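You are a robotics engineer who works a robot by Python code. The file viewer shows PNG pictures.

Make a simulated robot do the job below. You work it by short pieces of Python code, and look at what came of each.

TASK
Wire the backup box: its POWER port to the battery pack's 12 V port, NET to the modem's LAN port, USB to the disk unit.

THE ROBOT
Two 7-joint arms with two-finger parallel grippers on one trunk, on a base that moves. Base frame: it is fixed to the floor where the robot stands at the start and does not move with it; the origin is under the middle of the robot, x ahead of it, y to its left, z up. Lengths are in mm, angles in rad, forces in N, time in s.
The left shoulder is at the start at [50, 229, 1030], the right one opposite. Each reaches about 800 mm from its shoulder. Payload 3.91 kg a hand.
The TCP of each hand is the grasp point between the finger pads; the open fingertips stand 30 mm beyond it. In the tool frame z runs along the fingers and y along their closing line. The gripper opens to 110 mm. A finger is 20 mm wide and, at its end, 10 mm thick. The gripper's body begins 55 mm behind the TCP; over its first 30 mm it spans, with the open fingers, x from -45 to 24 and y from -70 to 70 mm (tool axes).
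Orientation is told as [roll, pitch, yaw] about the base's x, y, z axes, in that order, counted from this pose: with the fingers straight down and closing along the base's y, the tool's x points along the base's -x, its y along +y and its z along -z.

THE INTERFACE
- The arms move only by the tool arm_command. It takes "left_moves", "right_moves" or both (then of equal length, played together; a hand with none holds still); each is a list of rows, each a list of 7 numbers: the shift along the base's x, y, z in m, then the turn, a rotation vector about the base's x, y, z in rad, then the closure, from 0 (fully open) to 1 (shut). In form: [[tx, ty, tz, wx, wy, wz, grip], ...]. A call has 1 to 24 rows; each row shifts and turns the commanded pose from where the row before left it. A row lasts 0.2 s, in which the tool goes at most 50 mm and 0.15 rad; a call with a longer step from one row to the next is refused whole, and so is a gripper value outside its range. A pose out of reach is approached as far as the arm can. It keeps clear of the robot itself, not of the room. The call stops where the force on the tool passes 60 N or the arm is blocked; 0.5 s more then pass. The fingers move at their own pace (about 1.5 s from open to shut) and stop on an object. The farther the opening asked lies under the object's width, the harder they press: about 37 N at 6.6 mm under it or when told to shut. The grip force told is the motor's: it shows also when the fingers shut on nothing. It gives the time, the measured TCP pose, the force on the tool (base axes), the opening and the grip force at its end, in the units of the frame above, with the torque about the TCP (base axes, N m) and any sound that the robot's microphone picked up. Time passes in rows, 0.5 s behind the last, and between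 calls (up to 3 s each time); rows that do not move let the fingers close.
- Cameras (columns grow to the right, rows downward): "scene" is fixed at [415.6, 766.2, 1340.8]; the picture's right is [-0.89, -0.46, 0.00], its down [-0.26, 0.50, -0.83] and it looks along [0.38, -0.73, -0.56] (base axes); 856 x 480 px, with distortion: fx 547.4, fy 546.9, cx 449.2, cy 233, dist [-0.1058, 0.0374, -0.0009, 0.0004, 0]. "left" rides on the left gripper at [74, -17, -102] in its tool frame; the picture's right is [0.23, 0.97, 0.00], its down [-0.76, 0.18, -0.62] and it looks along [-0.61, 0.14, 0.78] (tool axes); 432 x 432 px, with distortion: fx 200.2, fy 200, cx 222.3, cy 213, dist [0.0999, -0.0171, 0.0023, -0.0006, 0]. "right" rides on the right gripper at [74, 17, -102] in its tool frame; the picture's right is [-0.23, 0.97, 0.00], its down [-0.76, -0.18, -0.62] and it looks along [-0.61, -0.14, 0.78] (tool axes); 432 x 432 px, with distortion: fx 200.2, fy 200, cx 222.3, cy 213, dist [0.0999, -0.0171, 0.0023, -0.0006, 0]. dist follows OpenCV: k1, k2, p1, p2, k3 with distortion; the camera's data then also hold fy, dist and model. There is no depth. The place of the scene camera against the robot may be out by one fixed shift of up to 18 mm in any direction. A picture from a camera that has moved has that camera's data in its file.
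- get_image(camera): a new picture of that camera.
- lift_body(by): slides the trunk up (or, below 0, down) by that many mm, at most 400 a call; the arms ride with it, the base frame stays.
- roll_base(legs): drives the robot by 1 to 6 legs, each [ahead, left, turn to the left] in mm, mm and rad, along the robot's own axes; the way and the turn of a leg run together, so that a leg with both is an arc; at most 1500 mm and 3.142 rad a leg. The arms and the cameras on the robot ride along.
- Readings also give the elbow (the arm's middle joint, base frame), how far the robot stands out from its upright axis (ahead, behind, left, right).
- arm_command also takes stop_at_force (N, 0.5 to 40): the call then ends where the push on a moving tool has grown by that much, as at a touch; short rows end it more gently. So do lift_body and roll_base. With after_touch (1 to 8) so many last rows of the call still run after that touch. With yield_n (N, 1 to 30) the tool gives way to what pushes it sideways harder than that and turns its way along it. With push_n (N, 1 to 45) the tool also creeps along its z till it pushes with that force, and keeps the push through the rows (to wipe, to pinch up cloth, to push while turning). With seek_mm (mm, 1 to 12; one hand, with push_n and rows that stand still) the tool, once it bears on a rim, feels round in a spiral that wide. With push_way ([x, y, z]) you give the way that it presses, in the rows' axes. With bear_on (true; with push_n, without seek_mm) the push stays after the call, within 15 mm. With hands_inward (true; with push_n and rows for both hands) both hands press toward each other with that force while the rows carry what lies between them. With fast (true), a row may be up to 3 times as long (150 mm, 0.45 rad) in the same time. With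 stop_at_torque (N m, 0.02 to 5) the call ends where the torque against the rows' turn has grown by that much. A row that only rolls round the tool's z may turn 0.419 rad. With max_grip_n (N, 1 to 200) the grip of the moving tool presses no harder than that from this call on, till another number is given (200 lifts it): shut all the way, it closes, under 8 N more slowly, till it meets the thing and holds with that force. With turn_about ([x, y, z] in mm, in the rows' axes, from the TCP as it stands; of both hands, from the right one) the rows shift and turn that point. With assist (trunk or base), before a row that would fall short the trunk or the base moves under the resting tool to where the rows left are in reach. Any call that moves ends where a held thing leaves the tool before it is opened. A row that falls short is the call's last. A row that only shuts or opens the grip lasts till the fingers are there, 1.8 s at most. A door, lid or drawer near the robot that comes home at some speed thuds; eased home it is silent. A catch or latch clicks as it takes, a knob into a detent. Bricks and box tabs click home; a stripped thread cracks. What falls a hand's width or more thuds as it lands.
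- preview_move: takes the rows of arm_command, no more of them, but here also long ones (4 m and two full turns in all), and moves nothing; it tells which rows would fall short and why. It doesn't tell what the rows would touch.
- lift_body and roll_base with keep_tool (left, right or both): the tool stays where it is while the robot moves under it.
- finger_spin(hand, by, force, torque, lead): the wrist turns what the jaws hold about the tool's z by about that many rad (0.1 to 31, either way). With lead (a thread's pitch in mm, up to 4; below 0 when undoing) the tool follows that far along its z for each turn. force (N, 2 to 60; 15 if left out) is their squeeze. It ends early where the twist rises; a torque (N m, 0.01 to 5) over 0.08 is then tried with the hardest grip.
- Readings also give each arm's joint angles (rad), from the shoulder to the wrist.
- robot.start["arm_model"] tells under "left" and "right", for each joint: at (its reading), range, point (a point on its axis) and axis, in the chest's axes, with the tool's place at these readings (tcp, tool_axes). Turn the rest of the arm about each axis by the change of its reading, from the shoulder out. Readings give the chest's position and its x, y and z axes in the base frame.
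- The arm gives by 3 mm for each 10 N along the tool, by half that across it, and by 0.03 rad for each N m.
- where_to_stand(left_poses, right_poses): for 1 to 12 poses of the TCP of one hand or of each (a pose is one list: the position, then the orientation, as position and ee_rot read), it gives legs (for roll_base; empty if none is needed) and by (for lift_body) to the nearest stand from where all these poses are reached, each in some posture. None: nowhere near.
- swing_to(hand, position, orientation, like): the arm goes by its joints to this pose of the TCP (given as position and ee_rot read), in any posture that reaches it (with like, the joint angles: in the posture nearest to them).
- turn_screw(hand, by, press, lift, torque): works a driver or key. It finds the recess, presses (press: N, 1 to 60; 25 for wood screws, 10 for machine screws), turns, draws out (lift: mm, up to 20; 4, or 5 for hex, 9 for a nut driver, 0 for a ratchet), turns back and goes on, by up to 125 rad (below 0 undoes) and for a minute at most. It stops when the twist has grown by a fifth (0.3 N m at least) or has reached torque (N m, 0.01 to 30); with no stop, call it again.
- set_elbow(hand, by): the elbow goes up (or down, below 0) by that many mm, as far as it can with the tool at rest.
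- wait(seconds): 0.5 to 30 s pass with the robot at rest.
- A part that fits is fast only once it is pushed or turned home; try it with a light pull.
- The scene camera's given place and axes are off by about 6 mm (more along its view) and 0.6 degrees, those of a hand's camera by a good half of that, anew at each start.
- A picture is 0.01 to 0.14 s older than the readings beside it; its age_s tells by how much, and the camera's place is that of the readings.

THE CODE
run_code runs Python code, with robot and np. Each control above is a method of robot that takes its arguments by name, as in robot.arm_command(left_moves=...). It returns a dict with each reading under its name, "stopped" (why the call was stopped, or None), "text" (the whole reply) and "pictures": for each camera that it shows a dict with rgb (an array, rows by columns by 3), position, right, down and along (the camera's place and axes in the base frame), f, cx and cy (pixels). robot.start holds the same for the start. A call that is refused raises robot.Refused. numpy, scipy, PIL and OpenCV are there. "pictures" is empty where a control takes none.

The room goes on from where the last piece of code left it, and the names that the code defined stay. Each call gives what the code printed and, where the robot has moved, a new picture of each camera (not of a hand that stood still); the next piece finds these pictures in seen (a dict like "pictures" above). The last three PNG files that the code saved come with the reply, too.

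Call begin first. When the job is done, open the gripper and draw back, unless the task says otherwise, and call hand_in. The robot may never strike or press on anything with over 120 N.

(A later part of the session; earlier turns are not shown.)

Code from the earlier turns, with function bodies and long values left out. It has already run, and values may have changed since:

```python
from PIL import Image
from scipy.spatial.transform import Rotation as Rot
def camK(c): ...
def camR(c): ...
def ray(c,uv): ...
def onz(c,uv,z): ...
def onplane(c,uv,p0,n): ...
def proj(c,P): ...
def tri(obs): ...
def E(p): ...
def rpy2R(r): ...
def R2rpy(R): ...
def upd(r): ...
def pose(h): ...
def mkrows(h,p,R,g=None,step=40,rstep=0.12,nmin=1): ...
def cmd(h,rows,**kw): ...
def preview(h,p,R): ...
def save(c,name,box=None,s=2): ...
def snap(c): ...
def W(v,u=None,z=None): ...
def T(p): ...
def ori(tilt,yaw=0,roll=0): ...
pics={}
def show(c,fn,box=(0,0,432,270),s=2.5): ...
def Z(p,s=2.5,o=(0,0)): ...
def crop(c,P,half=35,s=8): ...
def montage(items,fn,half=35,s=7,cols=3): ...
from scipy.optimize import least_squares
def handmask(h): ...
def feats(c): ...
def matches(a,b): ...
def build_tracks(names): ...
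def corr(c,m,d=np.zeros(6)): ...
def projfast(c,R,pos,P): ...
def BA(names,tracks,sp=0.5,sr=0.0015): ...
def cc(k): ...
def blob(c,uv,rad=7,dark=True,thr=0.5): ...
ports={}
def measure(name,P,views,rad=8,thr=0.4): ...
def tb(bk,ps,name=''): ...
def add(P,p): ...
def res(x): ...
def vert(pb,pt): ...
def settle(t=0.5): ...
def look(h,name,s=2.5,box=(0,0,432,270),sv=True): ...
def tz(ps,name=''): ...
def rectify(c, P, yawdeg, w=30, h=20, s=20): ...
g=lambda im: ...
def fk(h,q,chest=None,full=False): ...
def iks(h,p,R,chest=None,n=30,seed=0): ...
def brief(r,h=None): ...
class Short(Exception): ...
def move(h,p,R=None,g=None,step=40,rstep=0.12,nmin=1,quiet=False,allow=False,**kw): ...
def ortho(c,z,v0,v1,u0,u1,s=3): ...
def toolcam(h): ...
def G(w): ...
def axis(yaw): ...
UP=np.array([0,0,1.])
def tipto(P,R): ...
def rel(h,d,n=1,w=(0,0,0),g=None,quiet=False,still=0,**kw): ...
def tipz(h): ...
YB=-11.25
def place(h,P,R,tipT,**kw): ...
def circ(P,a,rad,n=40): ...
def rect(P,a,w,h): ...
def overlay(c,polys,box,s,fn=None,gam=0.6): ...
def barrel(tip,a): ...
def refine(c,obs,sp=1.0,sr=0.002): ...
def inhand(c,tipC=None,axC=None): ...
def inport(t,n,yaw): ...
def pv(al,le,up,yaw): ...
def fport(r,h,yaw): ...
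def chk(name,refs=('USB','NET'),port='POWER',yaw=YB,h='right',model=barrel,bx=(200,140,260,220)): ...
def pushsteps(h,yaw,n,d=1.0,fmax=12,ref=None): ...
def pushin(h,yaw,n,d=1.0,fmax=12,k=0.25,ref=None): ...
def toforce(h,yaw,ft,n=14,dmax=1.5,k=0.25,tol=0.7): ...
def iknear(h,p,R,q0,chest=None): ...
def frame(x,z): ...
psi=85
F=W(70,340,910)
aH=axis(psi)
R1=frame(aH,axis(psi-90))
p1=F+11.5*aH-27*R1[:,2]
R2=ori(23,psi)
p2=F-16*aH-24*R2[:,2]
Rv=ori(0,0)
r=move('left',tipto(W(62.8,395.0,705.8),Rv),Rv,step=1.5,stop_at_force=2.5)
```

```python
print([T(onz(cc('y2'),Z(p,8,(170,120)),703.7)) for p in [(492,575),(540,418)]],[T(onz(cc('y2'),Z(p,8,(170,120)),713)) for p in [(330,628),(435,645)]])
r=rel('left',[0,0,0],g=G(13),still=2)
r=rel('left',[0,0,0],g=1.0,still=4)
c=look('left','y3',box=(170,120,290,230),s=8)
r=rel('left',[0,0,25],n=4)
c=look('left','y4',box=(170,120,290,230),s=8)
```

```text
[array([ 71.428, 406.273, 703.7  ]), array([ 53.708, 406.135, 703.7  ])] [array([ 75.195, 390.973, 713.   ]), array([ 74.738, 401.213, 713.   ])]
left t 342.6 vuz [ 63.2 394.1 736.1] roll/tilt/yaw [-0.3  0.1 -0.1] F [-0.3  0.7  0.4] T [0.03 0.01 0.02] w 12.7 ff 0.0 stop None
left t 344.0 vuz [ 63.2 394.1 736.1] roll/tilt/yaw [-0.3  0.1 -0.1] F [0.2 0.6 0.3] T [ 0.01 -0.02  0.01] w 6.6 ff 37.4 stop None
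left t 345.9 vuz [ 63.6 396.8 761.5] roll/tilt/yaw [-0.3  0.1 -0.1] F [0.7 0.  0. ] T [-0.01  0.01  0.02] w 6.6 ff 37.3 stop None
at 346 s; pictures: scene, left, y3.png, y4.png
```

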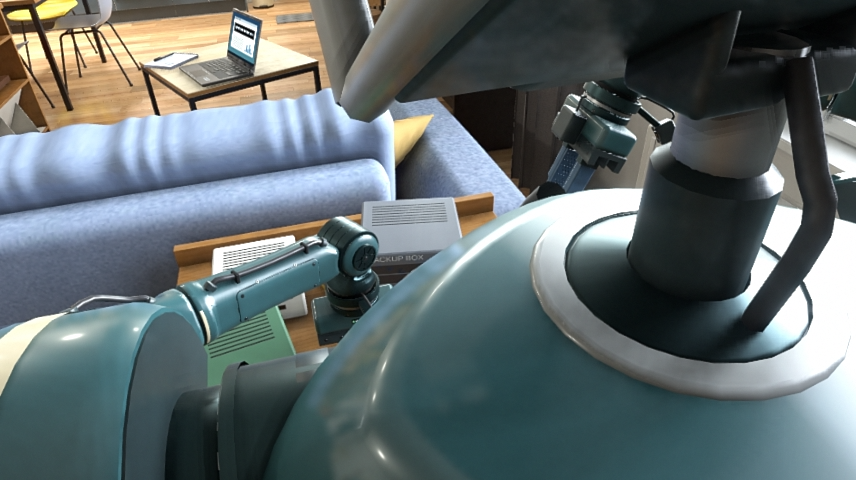

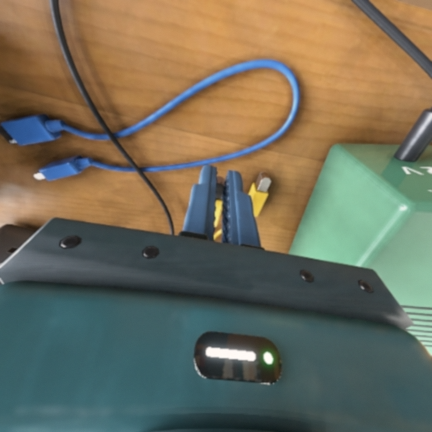

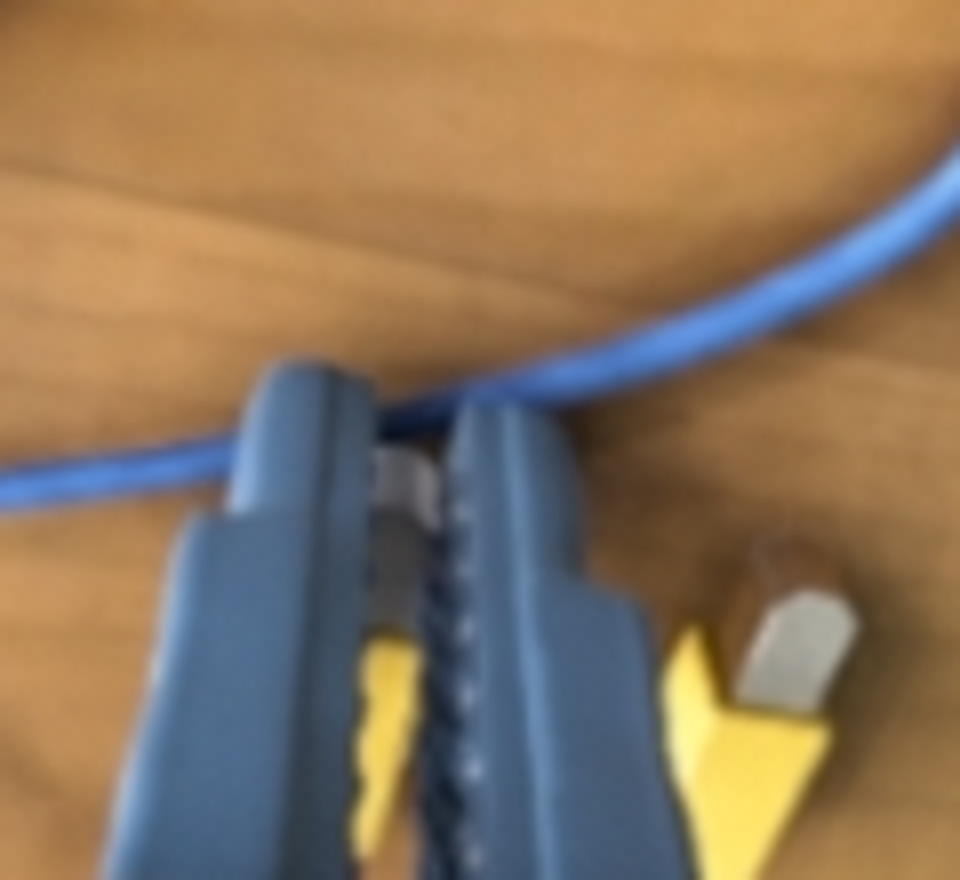

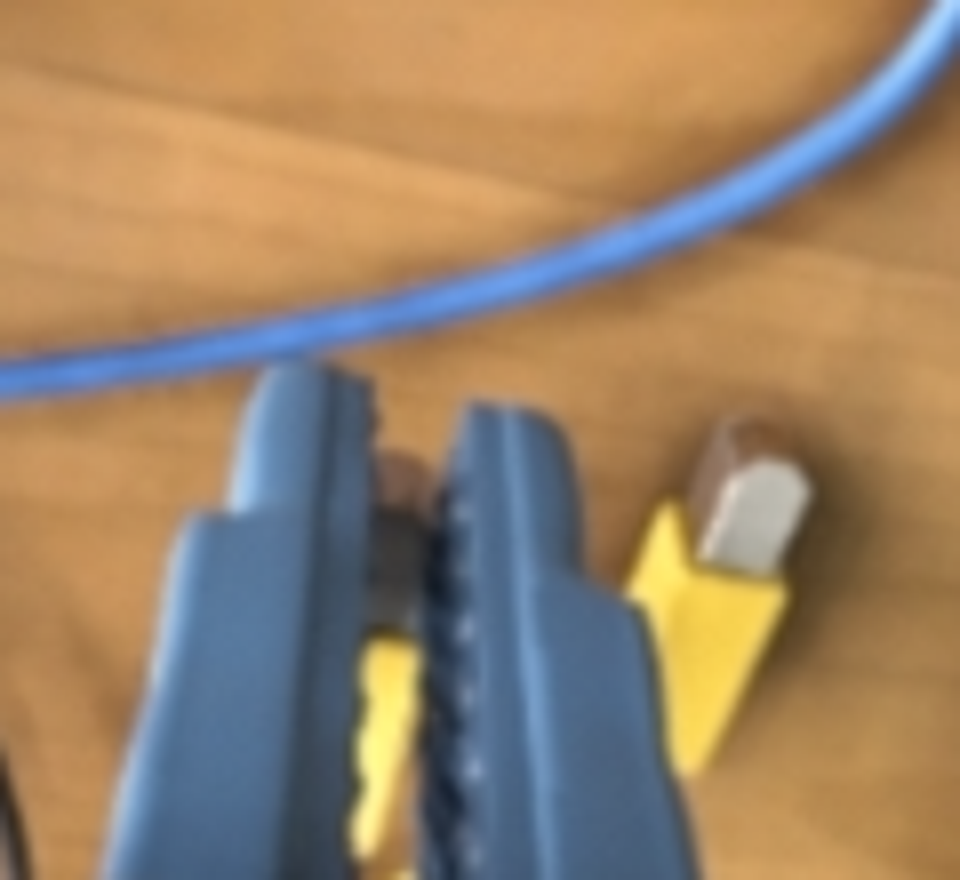

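```python
FL=np.array([-11.6,0,28.1])
psi=85; F=W(80,385,910); aH=axis(psi); R1=frame(aH,axis(psi-90)); p1=F-R1@FL
R2=ori(23,psi); p2=F-16.5*aH-24*R2[:,2]
r=move('left',W(75,395,900),ori(0,0),step=20)
r=move('left',W(75,395,910),ori(0,-95),rstep=0.08)
r=move('left',p1,R1,rstep=0.08)
r=move('right',p2-70*R2[:,2]-30*aH,R2,g=G(32))
c=look('right','y5')
```

```text
left t 348.2 vuz [ 75.6 393.2 899.6] roll/tilt/yaw [ 0.2 -0.3 -0. ] F [-0.6  0.1  0.3] T [0.   0.   0.01] w 6.6 ff 37.1 stop None
left t 353.0 vuz [ 73.3 395.3 909.6] roll/tilt/yaw [ -0.2   0.3 -94.9] F [-1.   0.3 -0.5] T [ 0.   -0.03  0.02] w 6.6 ff 36.5 stop None
left t 357.5 vuz [ 53. 397. 910.] roll/tilt/yaw [ 90.3  -0.  -95.1] F [ 0.4 -0.1  0.3] T [0.04 0.01 0.  ] w 6.6 ff 36.7 stop None
right t 359.2 vuz [ 72.2 302.1 995.9] roll/tilt/yaw [ 0.1 23.1 84.9] F [-0.1 -0.9 -0.4] T [ 0.01  0.01 -0.01] w 32.1 ff 0.2 stop None
at 360 s; pictures: scene, right, left, y5.png
```

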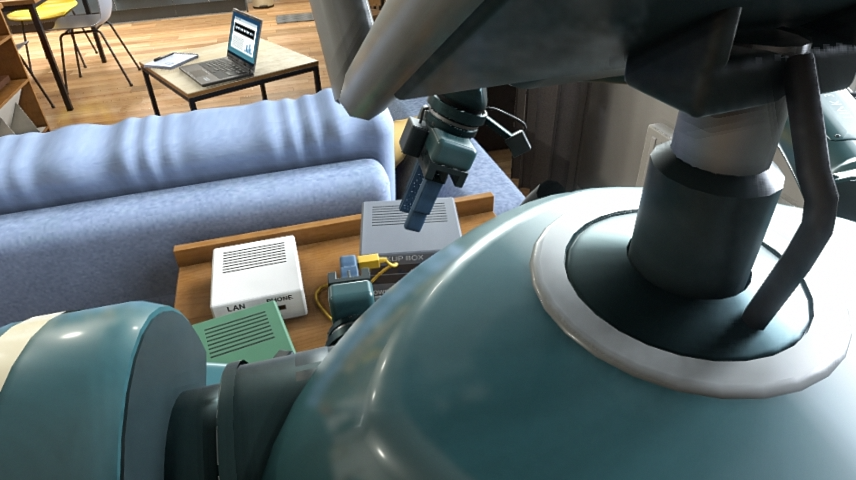

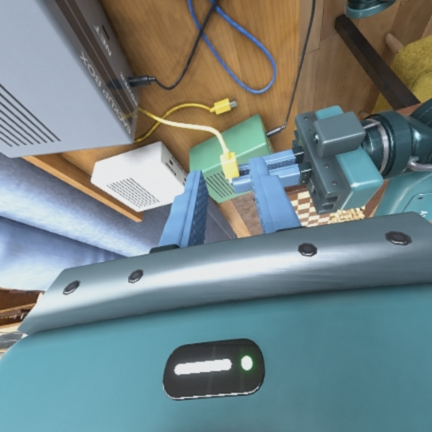

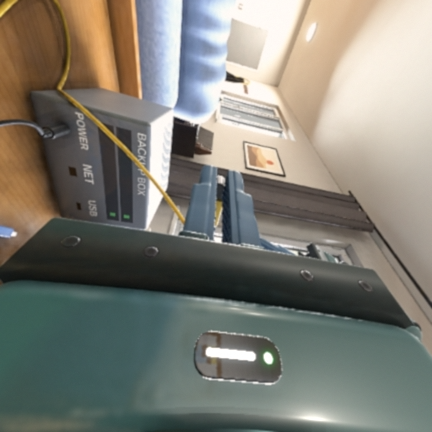

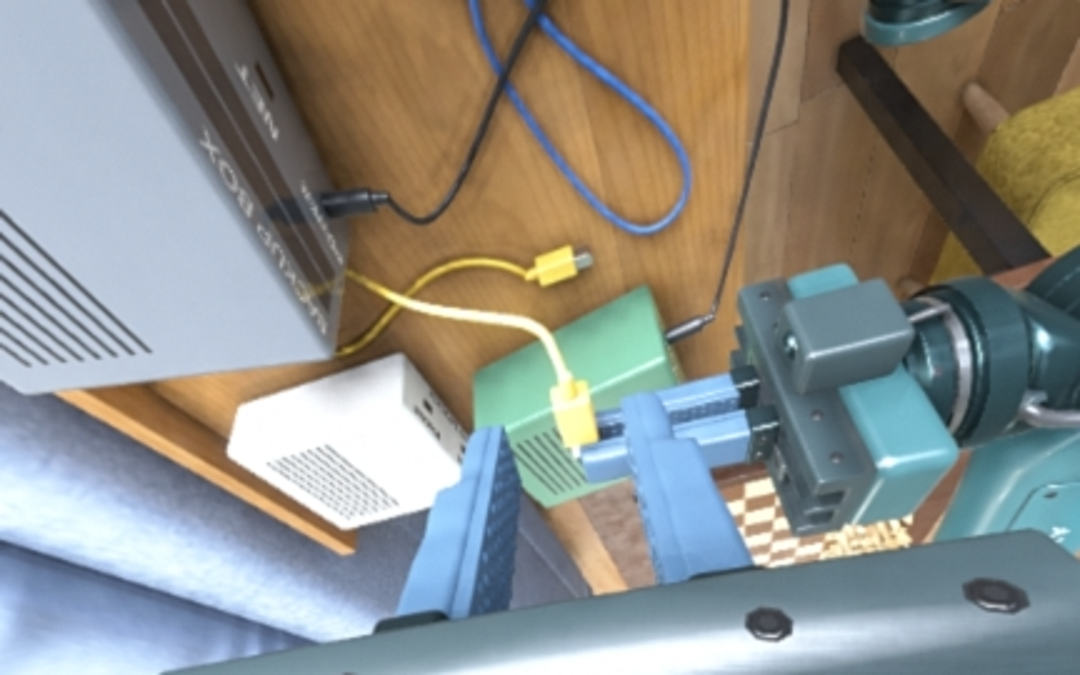

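```python
def rj(F,a,w=15,h=12,L=28,tw=11.7,th=8,tl=14.3):
    out=[(rect(F,a,w,h),(255,0,0)),(rect(F-L*a,a,w,h),(255,0,0)),(rect(F+tl*a,a,tw,th),(0,0,255))]
    A,Bk=rect(F,a,w,h),rect(F-L*a,a,w,h)
    return out+[(np.array([A[i],Bk[i]]),(255,0,0)) for i in range(4)]
r=move('right',p2-30*R2[:,2]-12*aH,R2,step=10,stop_at_force=3)
c=look('right','y6',sv=False)
pl,Rl=pose('left'); Fk=pl+Rl@FL; print(T(Fk))
bx=(195,125,265,205)
Image.fromarray(np.hstack([overlay(cc(k),rj(Fk,Rl[:,0]),bx,10,gam=1.3) for k in ('y5','y6')])).save('a.png')
```

```text
right t 362.0 vuz [ 74.8 337.6 959.8] roll/tilt/yaw [ 0.1 23.1 84.9] F [-0.1 -0.1  0.1] T [ 0.   -0.01  0.  ] w 32.1 ff 0.1 stop None
[ 80.262 383.179 910.123]
at 363 s; pictures: scene, right, a.png
```

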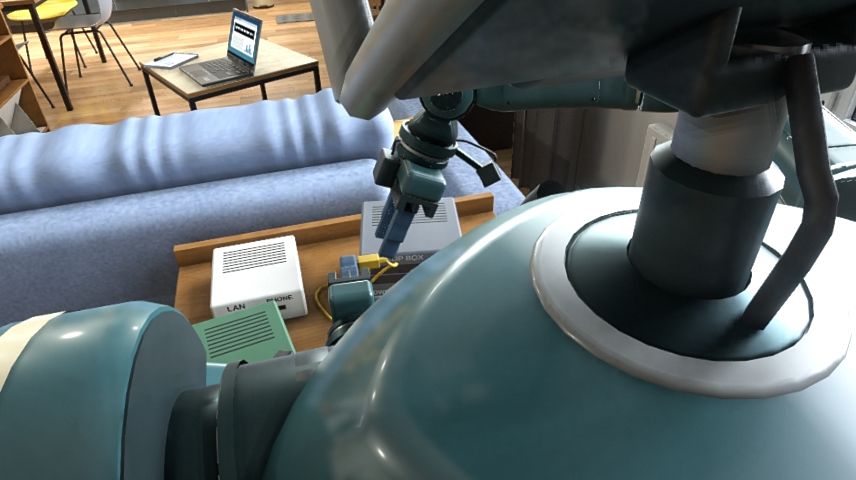

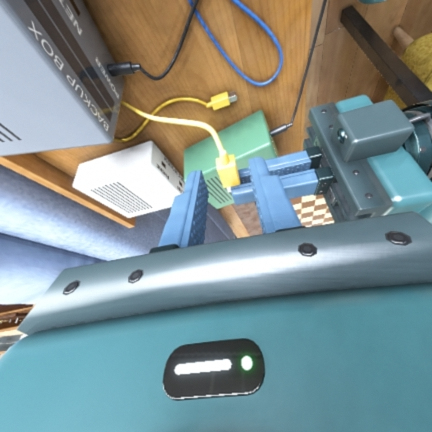

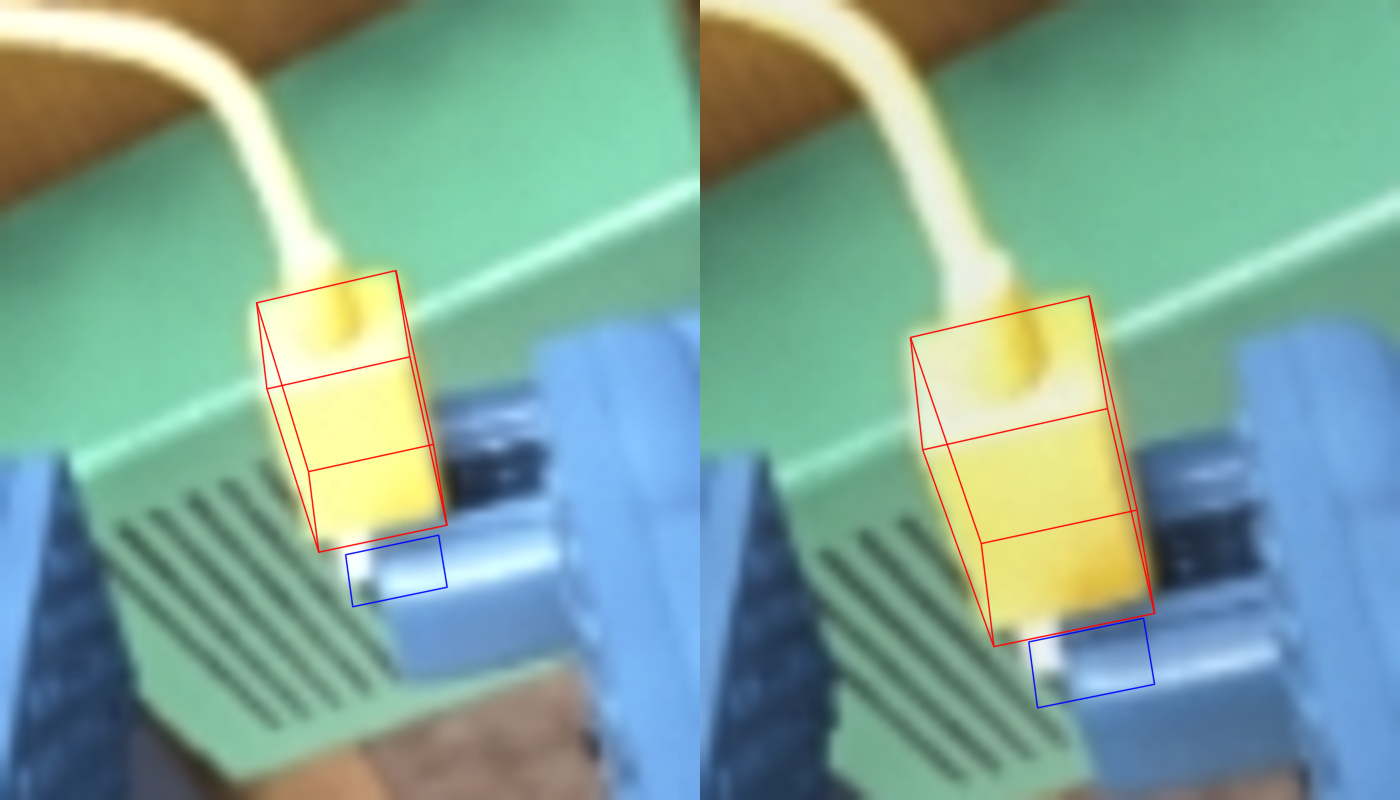

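```python
Fk=(Fk+F)/2; p2=Fk-16.5*aH-24*R2[:,2]
r=move('right',p2-7*aH,R2,step=5,stop_at_force=2.5)
r=move('right',p2,R2,step=2,stop_at_force=2.5); brief(r,'left')
c=look('right','y7',sv=False)
overlay(cc('y7'),rj(Fk,aH),(185,130,275,220),10,'a.png',gam=1.3)
s=snap('scene'); save(s,'b.png',(310,180,450,320),6)
pr,Rr=pose('right'); print(Rr.T@(Fk-pr))
```

```text
right t 364.3 vuz [ 77.9 350.5 932.2] roll/tilt/yaw [ 0.1 23.1 85.4] F [-0.1  0.8 -1. ] T [ 0.01  0.03 -0.03] w 32.1 ff 0.1 stop None
right t 365.4 vuz [ 79.1 358.5 930.5] roll/tilt/yaw [ 0.1 22.7 84.7] F [ 0.3 -0.1 -0.2] T [-0.01 -0.01 -0.02] w 32.1 ff 0.1 stop None
left t 365.4 vuz [ 53.3 397.3 910. ] roll/tilt/yaw [ 90.3  -0.1 -95.1] F [ 0.4 -0.1 -0.8] T [ 0.01 -0.01 -0.01] w 6.6 ff 37.0 stop None
[-15.784   1.168  28.755]
at 366 s; pictures: scene, right, a.png, b.png
```

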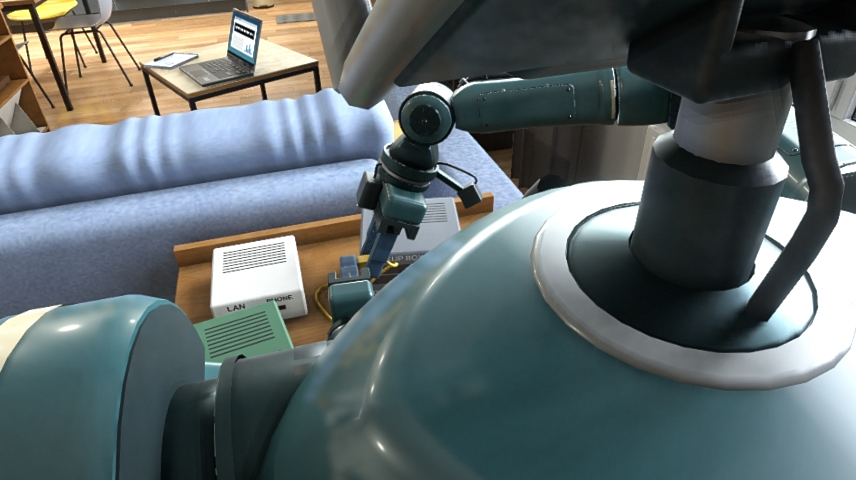

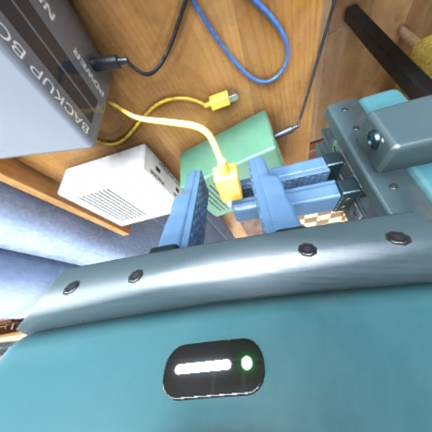

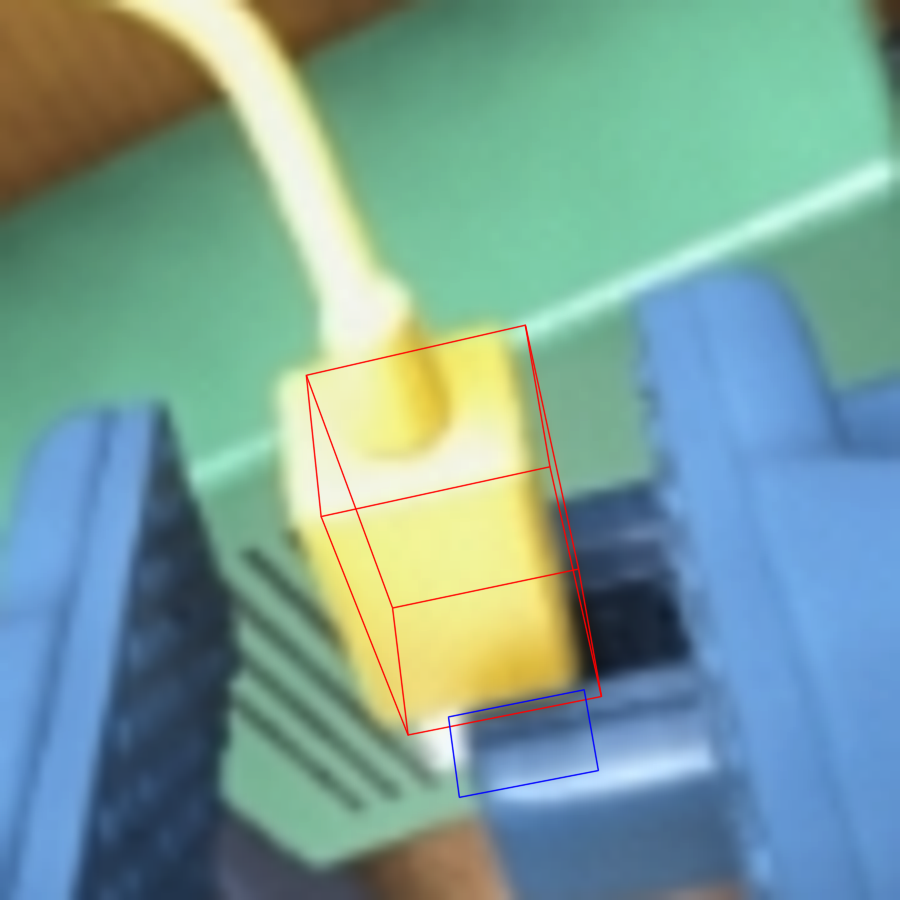

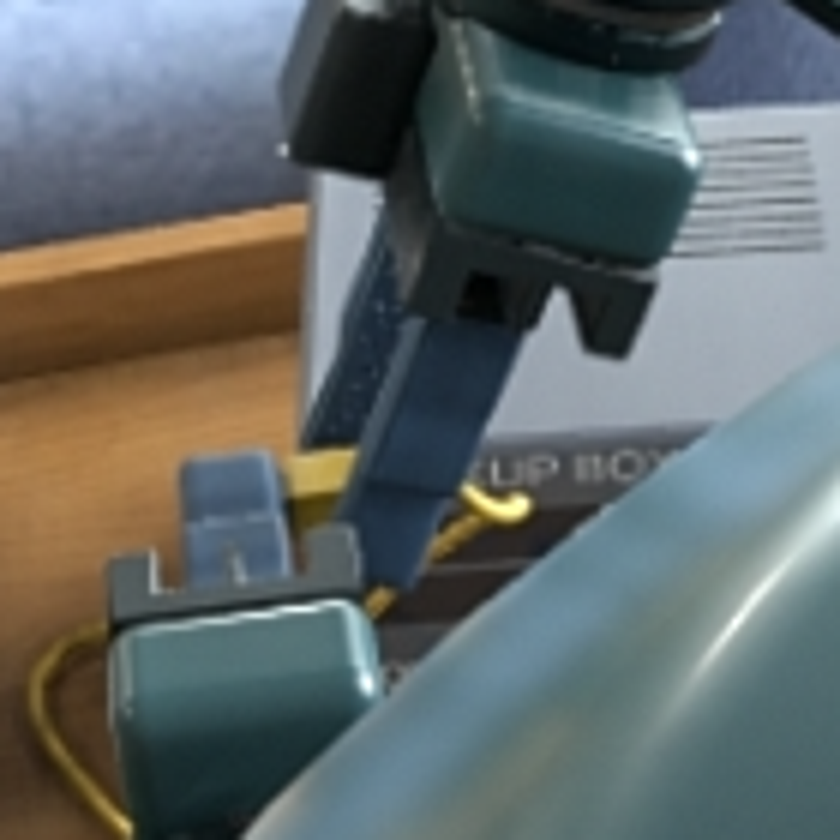

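```python
r=rel('right',[0,0,0],g=G(19),still=2)
r=rel('right',[0,0,0],g=1.0,still=4); brief(r,'left')
if 12<r['right_grip_width']<17:
    r=rel('left',[0,0,0],g=G(26),still=2); brief(r,'right')
    c=look('right','y8',sv=False)
    r=rel('left',25*aH-10*R1[:,2],n=5,stop_at_force=3)
    r=rel('left',40*aH-20*R1[:,2],n=3)
    c=look('right','y9',sv=False); look('left','y10')
    Image.fromarray(np.hstack([overlay(cc(k),rj(Fk,aH),(195,140,265,220),10,gam=1.3) for k in ('y8','y9')])).save('a.png')
```

```text
right t 366.9 vuz [ 79.1 358.4 930.4] roll/tilt/yaw [ 0.1 22.7 84.7] F [1.2 0.6 0.3] T [ 0.01  0.   -0.01] w 19.1 ff 0.2 stop None
right t 368.3 vuz [ 78.9 358.4 930.4] roll/tilt/yaw [ 0.1 22.7 84.7] F [-0.6 -0.   0.7] T [-0.    0.03 -0.01] w 14.9 ff 37.3 stop None
left t 368.3 vuz [ 53.5 397.2 910. ] roll/tilt/yaw [ 90.3  -0.1 -95.1] F [ 0.8 -0.1  0.8] T [-0.    0.01  0.03] w 6.6 ff 37.1 stop None
left t 369.5 vuz [ 53.  398.5 909.9] roll/tilt/yaw [ 90.3  -0.1 -95. ] F [-1.6  0.3 -0.3] T [ 0.03  0.03 -0.02] w 25.8 ff 0.0 stop None
right t 369.5 vuz [ 79.1 358.4 930.4] roll/tilt/yaw [ 0.1 22.7 84.7] F [-0.7 -0.  -0.4] T [0.01 0.01 0.01] w 14.9 ff 37.3 stop None
left t 371.5 vuz [ 44.5 424.5 910.8] roll/tilt/yaw [ 90.2  -0.  -95.1] F [ 0.3 -0.6  0. ] T [0.01 0.02 0.03] w 25.8 ff 0.1 stop None
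left t 372.6 vuz [ 28.4 465.8 910.6] roll/tilt/yaw [ 90.2  -0.1 -95.1] F [0.  0.  0.3] T [-0.02 -0.01  0.  ] w 25.8 ff 0.0 stop None
at 374 s; pictures: scene, right, left, y10.png, a.png
```

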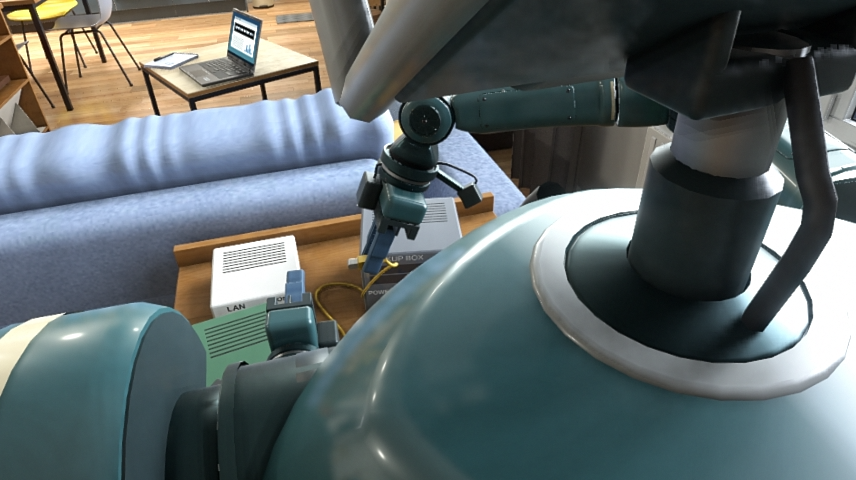

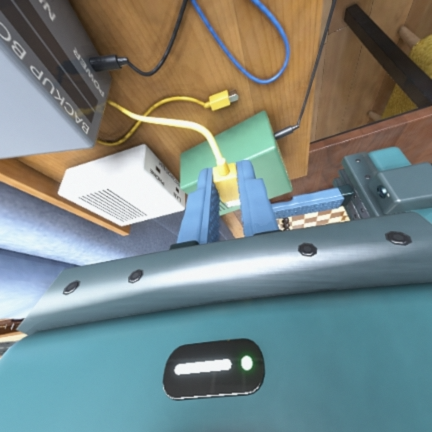

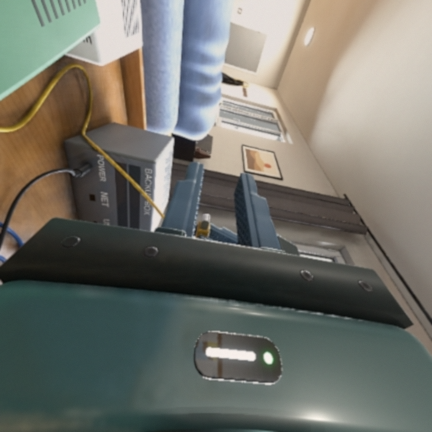

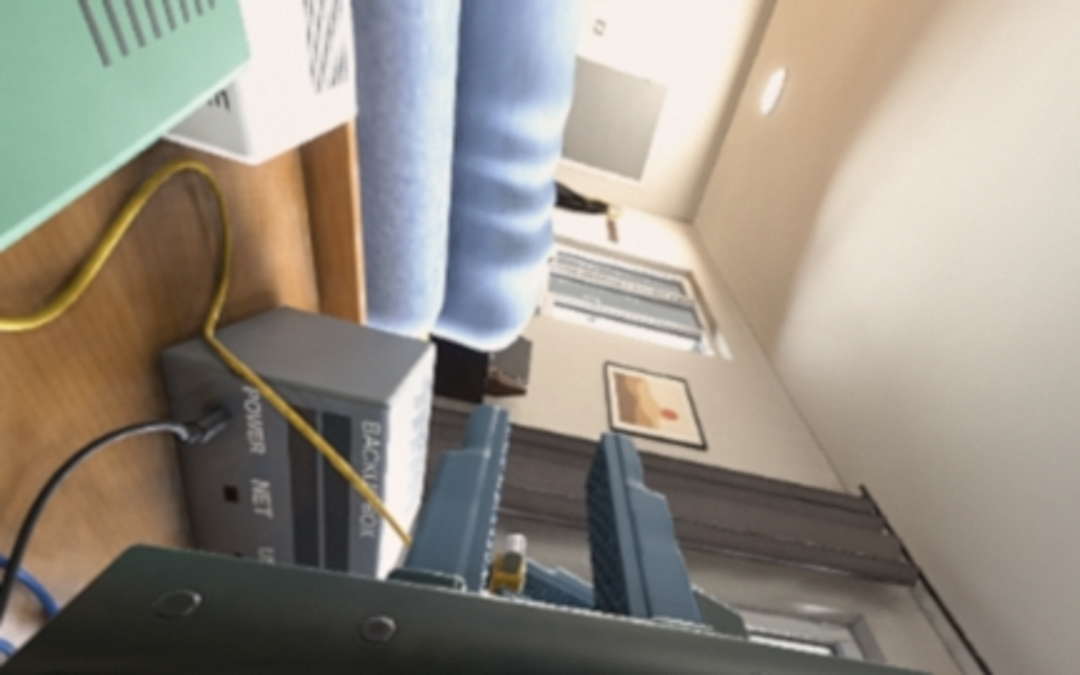

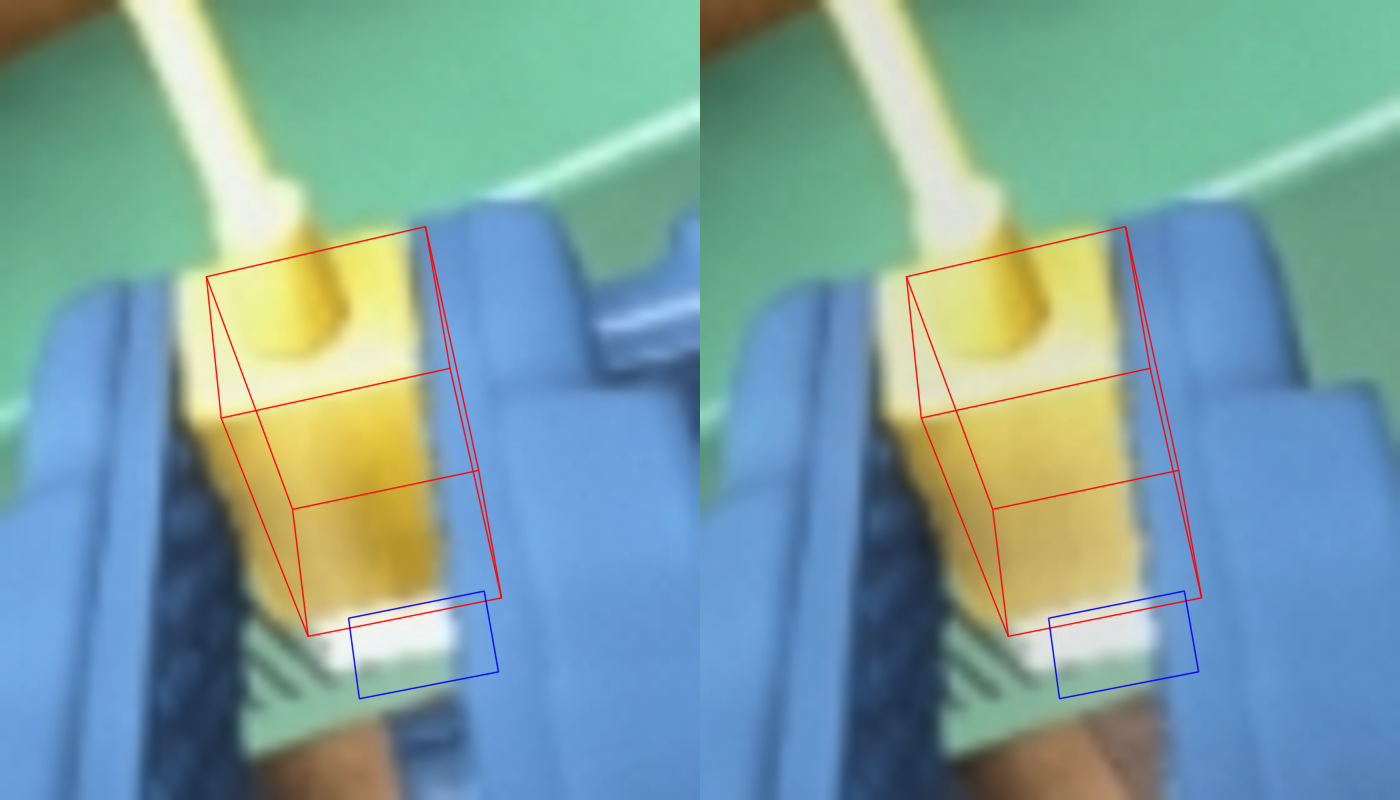

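```python
r=rel('left',[0,0,0],g=G(70),still=1,quiet=True)
r=move('left',Fk-R1@np.array([8,0,68]),R1,step=15,stop_at_force=3)
look('left','y11',sv=False); look('right','y12',sv=False)
uv=proj(cc('y11'),Fk)[0].astype(int); bx=(uv[0]-45,uv[1]-40,uv[0]+45,uv[1]+50)
overlay(cc('y11'),rj(Fk,aH),bx,10,'a.png',gam=0.9); print(bx)
```

```text
left t 378.6 vuz [ 10.9 382.4 909.3] roll/tilt/yaw [ 89.8   0.2 -95.1] F [-0.6 -0.4  0.3] T [-0.01 -0.02 -0.01] w 69.9 ff 0.2 stop None
(np.int64(178), np.int64(112), np.int64(268), np.int64(202))
at 380 s; pictures: scene, left, a.png
```

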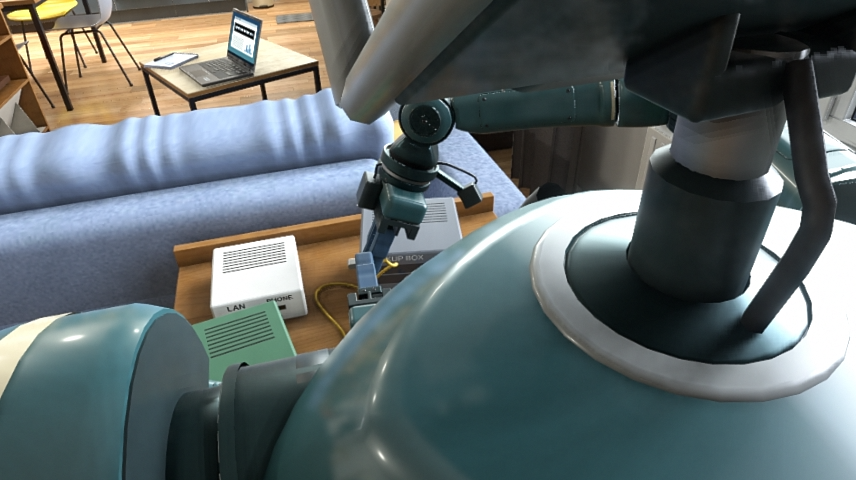

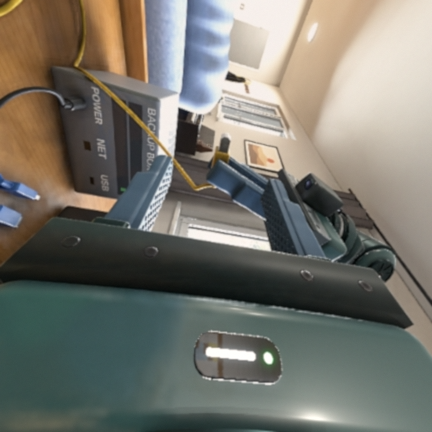

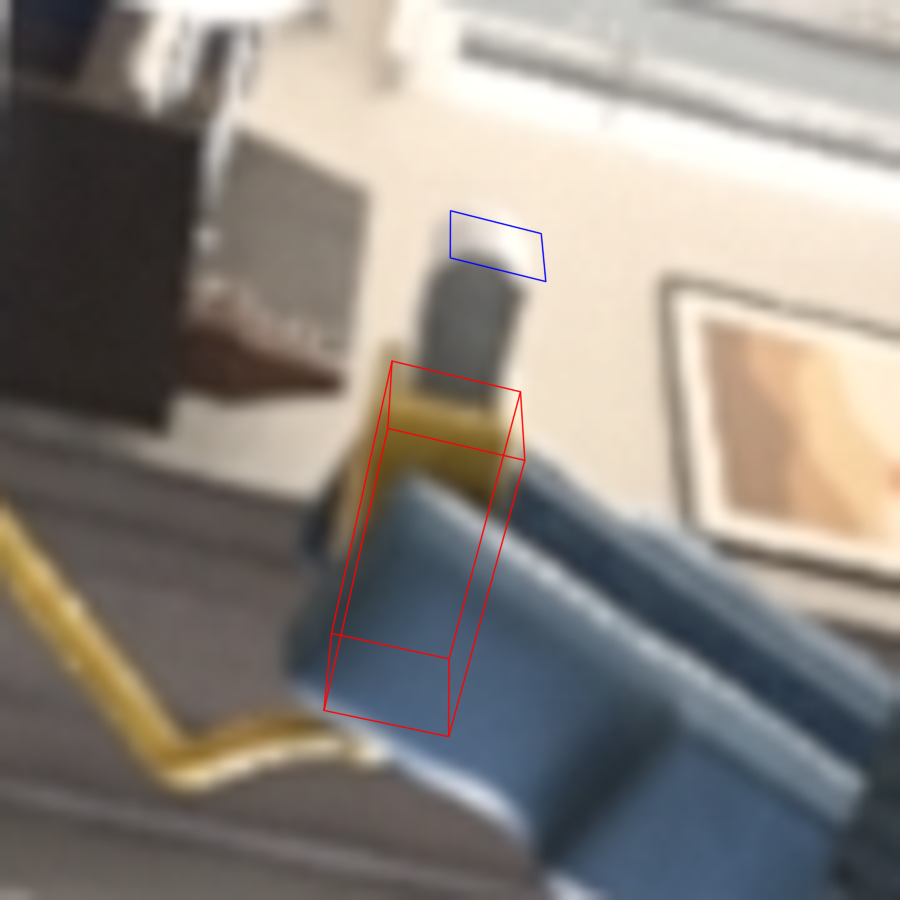

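```python
def fitbox(obs,F0,a0,w,h,L,prior=2.0,pa=0.02):
    # obs: (cam, uv, (along, left, up) offset from body front)
    def mk(x):
        a=Rot.from_rotvec(x[3]*pa*UP+x[4]*pa*np.cross(UP,a0)).apply(a0); e1=np.cross(UP,a);e1/=np.linalg.norm(e1);e2=np.cross(a,e1)
        return F0+prior*(x[0]*a0+x[1]*np.cross(UP,a0)+x[2]*UP),a,e1,e2
    def f(x):
        Fx,a,e1,e2=mk(x); return np.r_[np.concatenate([(proj(c,Fx+o[0]*a+o[1]*e1+o[2]*e2)[0]-np.array(uv))/0.5 for c,uv,o in obs]),x]
    s=least_squares(f,np.zeros(5)); print('shift',s.x[:3]*prior,'deg',np.degrees(s.x[3:]*pa),'res px',s.fun[:-5]*.5); return mk(s.x)[:2]
zr=lambda p:Z(p,10,(195,140)); zl=lambda p:Z(p,10,(178,112))
cr=cc('y9'); cl=cc('y11')
Fx,ax=fitbox([(cr,zr((180,272)),(-28,-7.4,-5.7)),(cr,zr((192,422)),(-28,-7.4,5.7)),(cr,zr((405,222)),(-28,7.4,-5.7)),(cr,zr((284,628)),(0,-7.4,5.7)),(cr,zr((332,672)),(12,-5.8,4)),
  (cl,zl((385,400)),(0,7.4,-5.7)),(cl,zl((508,428)),(0,7.4,5.7)),(cl,zl((385,343)),(0,-7.4,-5.7))],Fk,aH,15,11.5,28)
Image.fromarray(np.hstack([overlay(cr,rj(Fx,ax,h=11.4),(195,130,265,220),10,gam=1.3),overlay(cl,rj(Fx,ax,h=11.4),(178,112,268,202),10,gam=0.9)])).save('a.png')
pr,Rr=pics['y9']['tcp']; tipW=Fx+14.3*ax
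tipC=camR(cr).T@(tipW-cr['position']); axC=camR(cr).T@ax; tipT=Rr.T@(tipW-pr); axT=Rr.T@ax; print(tipT,axT,np.degrees(np.arctan2(axT[2],-axT[0])))
rjm=lambda t,a: rj(t-14.3*a,a,h=11.4)
```

```text
shift [ 0.916 -1.978 -1.449] deg [-0.398  0.373] res px [ 0.388  0.694  0.515 -0.973 -0.744  0.922  0.017 -0.057 -0.177  0.704 -0.791  0.457 -0.099  0.629 -0.337 -0.213]
[-29.374  -0.769  35.886] [-0.92  -0.003  0.392] 23.062388463933964
at 380 s; pictures: a.png
```

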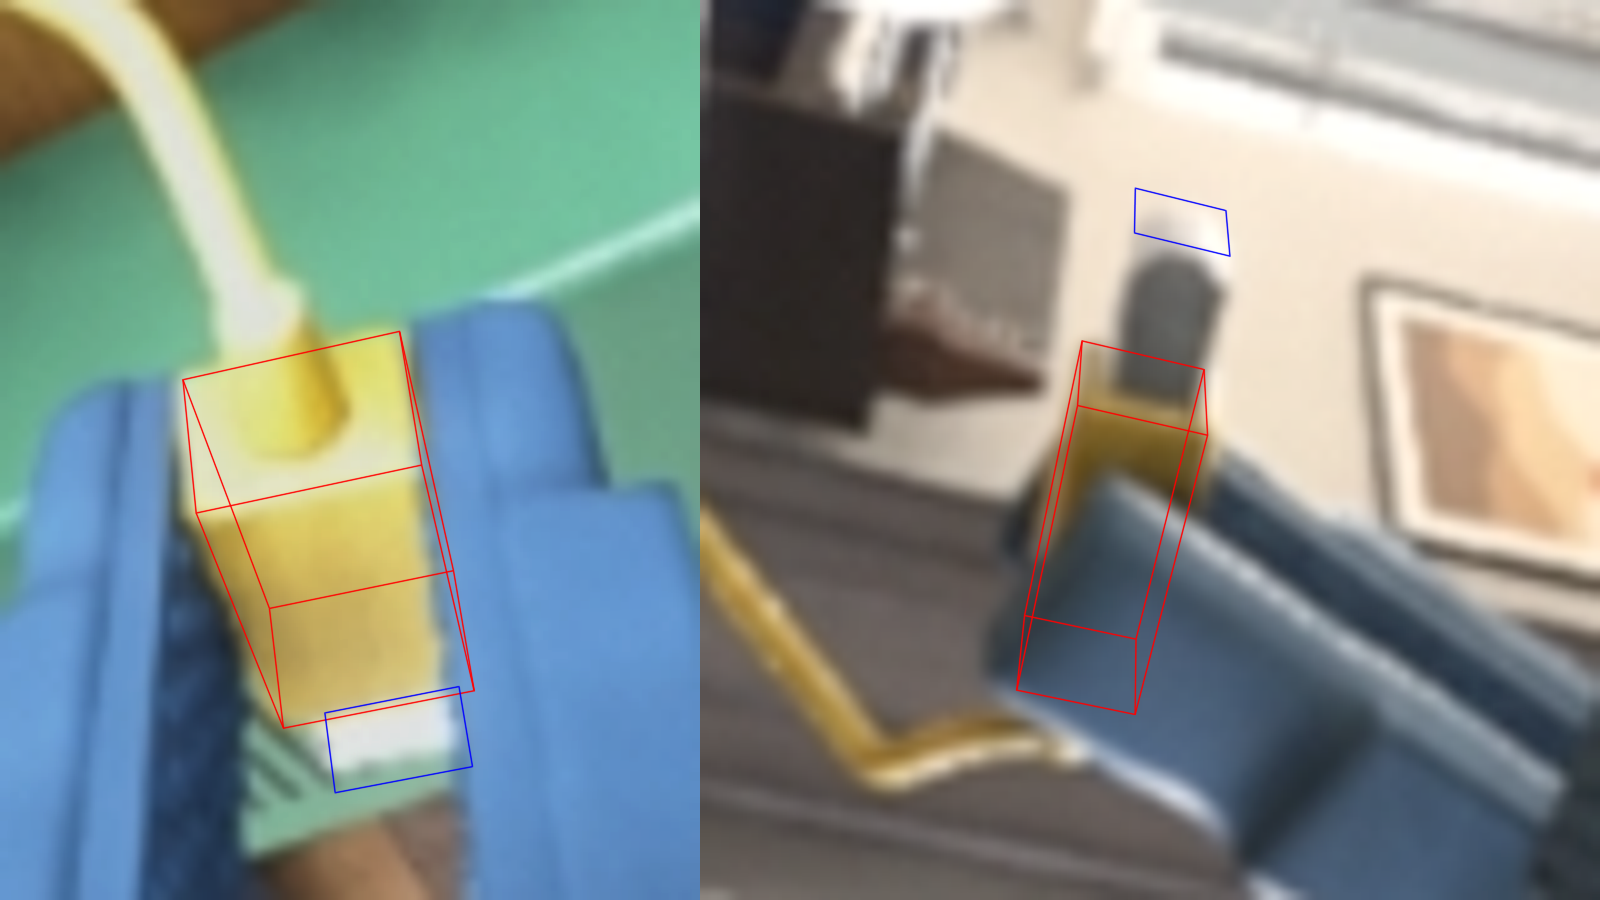

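```python
r=rel('left',60*aH-10*R1[:,2]+30*UP,n=3)
r=move('left',W(20,520,990),ori(0,-95),g=0)
r=move('left',W(40,620,980),ori(15,-50))
Rb=ori(23.0,YB)
r=move('right',W(50,330,880),Rb,step=15,rstep=0.08)
r=place('right',ports['NET']-120*axis(YB)+25*UP,Rb,tipT,step=12)
r=place('right',ports['NET']-40*axis(YB)+5*UP,Rb,tipT,step=8)
c=look('right','y13')
```

```text
left t 380.6 vuz [  6.6 444.3 938.5] roll/tilt/yaw [ 89.8   0.1 -95.1] F [-0.4 -0.4  1.1] T [-0.01 -0.02  0.04] w 69.9 ff 0.2 stop None
left t 383.7 vuz [ 19.7 515.8 990.9] roll/tilt/yaw [  0.1  -0.  -95.1] F [ 0.2 -0.5 -1.1] T [0.05 0.01 0.  ] w 110.1 ff 0.0 stop None
left t 385.7 vuz [ 40.6 623.2 979.8] roll/tilt/yaw [ -0.3  14.9 -49.4] F [-0.   0.7  0.5] T [0.01 0.01 0.  ] w 110.1 ff 0.1 stop None
right t 390.4 vuz [ 48.8 330.1 880.8] roll/tilt/yaw [ -0.1  23.3 -11. ] F [ 0.1 -0.3  0.4] T [-0.02 -0.01  0.01] w 14.9 ff 37.0 stop None
right t 392.5 vuz [ 37.2 316.2 776.8] roll/tilt/yaw [  0.1  22.9 -11.4] F [-0.1  0.7 -0.4] T [-0.01  0.01  0.  ] w 14.9 ff 37.2 stop None
right t 394.9 vuz [113.3 300.9 756.4] roll/tilt/yaw [  0.1  22.9 -11.4] F [ 0.6  0.6 -0.2] T [-0.02 -0.01  0.01] w 14.9 ff 37.1 stop None
at 395 s; pictures: scene, right, left, y13.png
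```

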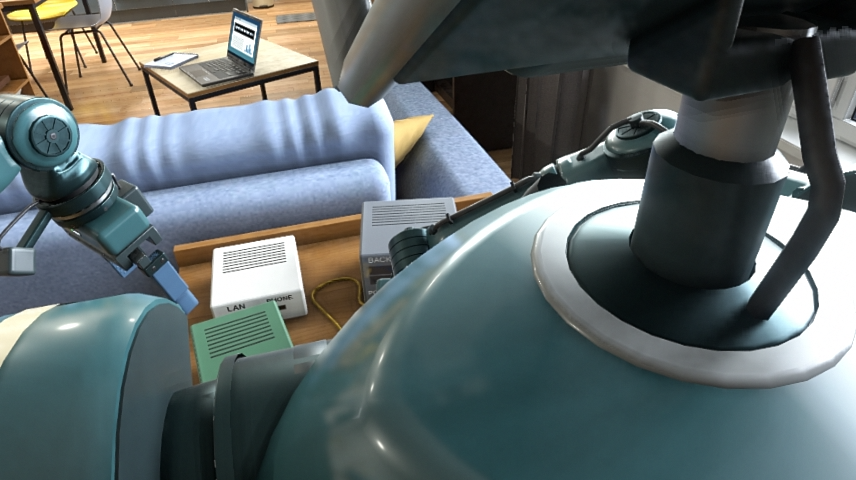

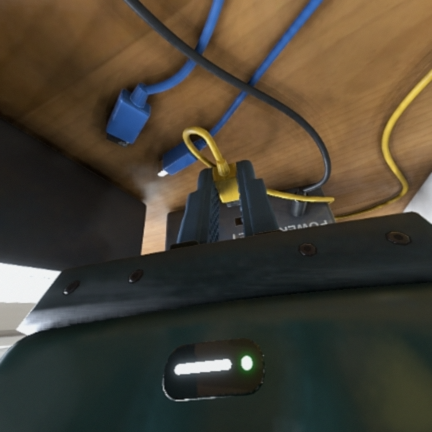

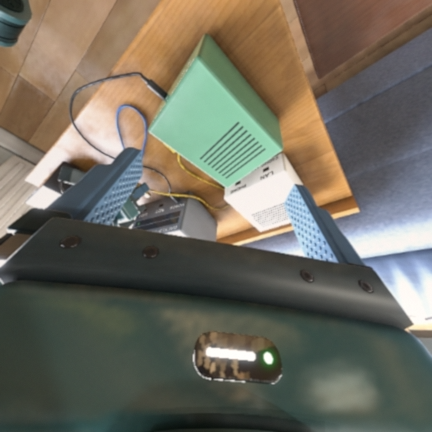

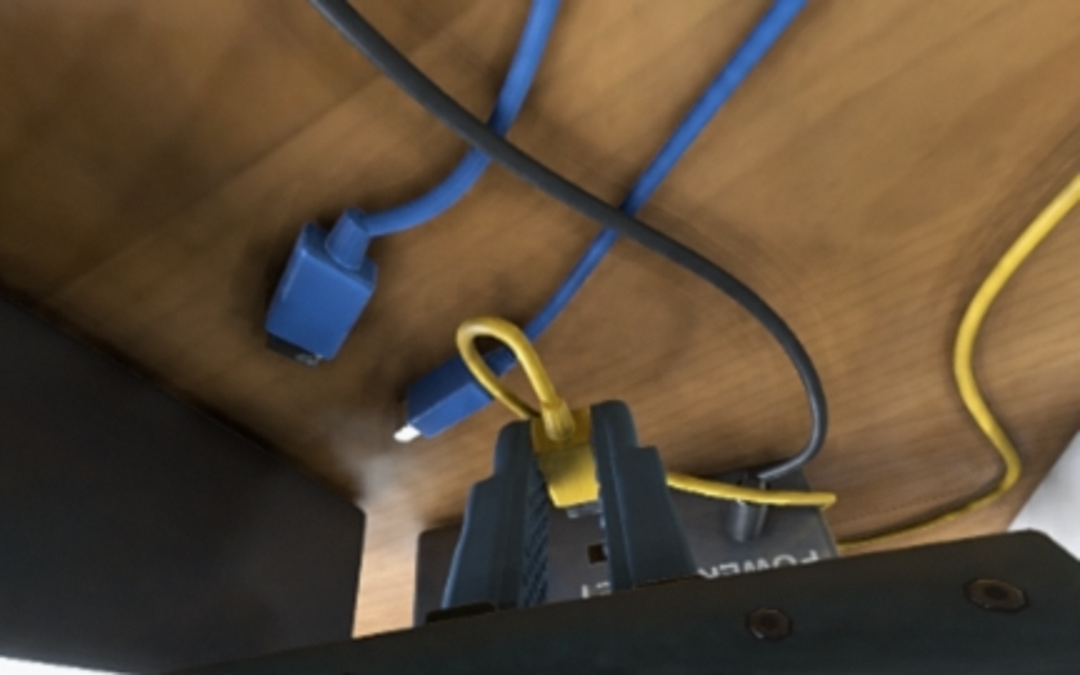

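```python
r=move('left',W(110,450,880),ori(15,-80))
r=move('left',W(115,440,830),ori(15,-80),step=15,stop_at_force=4)
c=look('left','y14',box=(110,110,330,250),s=5)
```

```text
left t 397.0 vuz [110.2 450.5 879.5] roll/tilt/yaw [  0.   14.9 -80.4] F [-0.3 -0.3  1. ] T [-0.01 -0.02  0.  ] w 110.1 ff 0.0 stop None
left t 399.5 vuz [115.1 438.3 829.5] roll/tilt/yaw [  0.1  15.1 -79.8] F [ 0.1  0.7 -0.2] T [-0.04  0.06  0.01] w 110.1 ff 0.0 stop None
at 400 s; pictures: scene, left, y14.png
```

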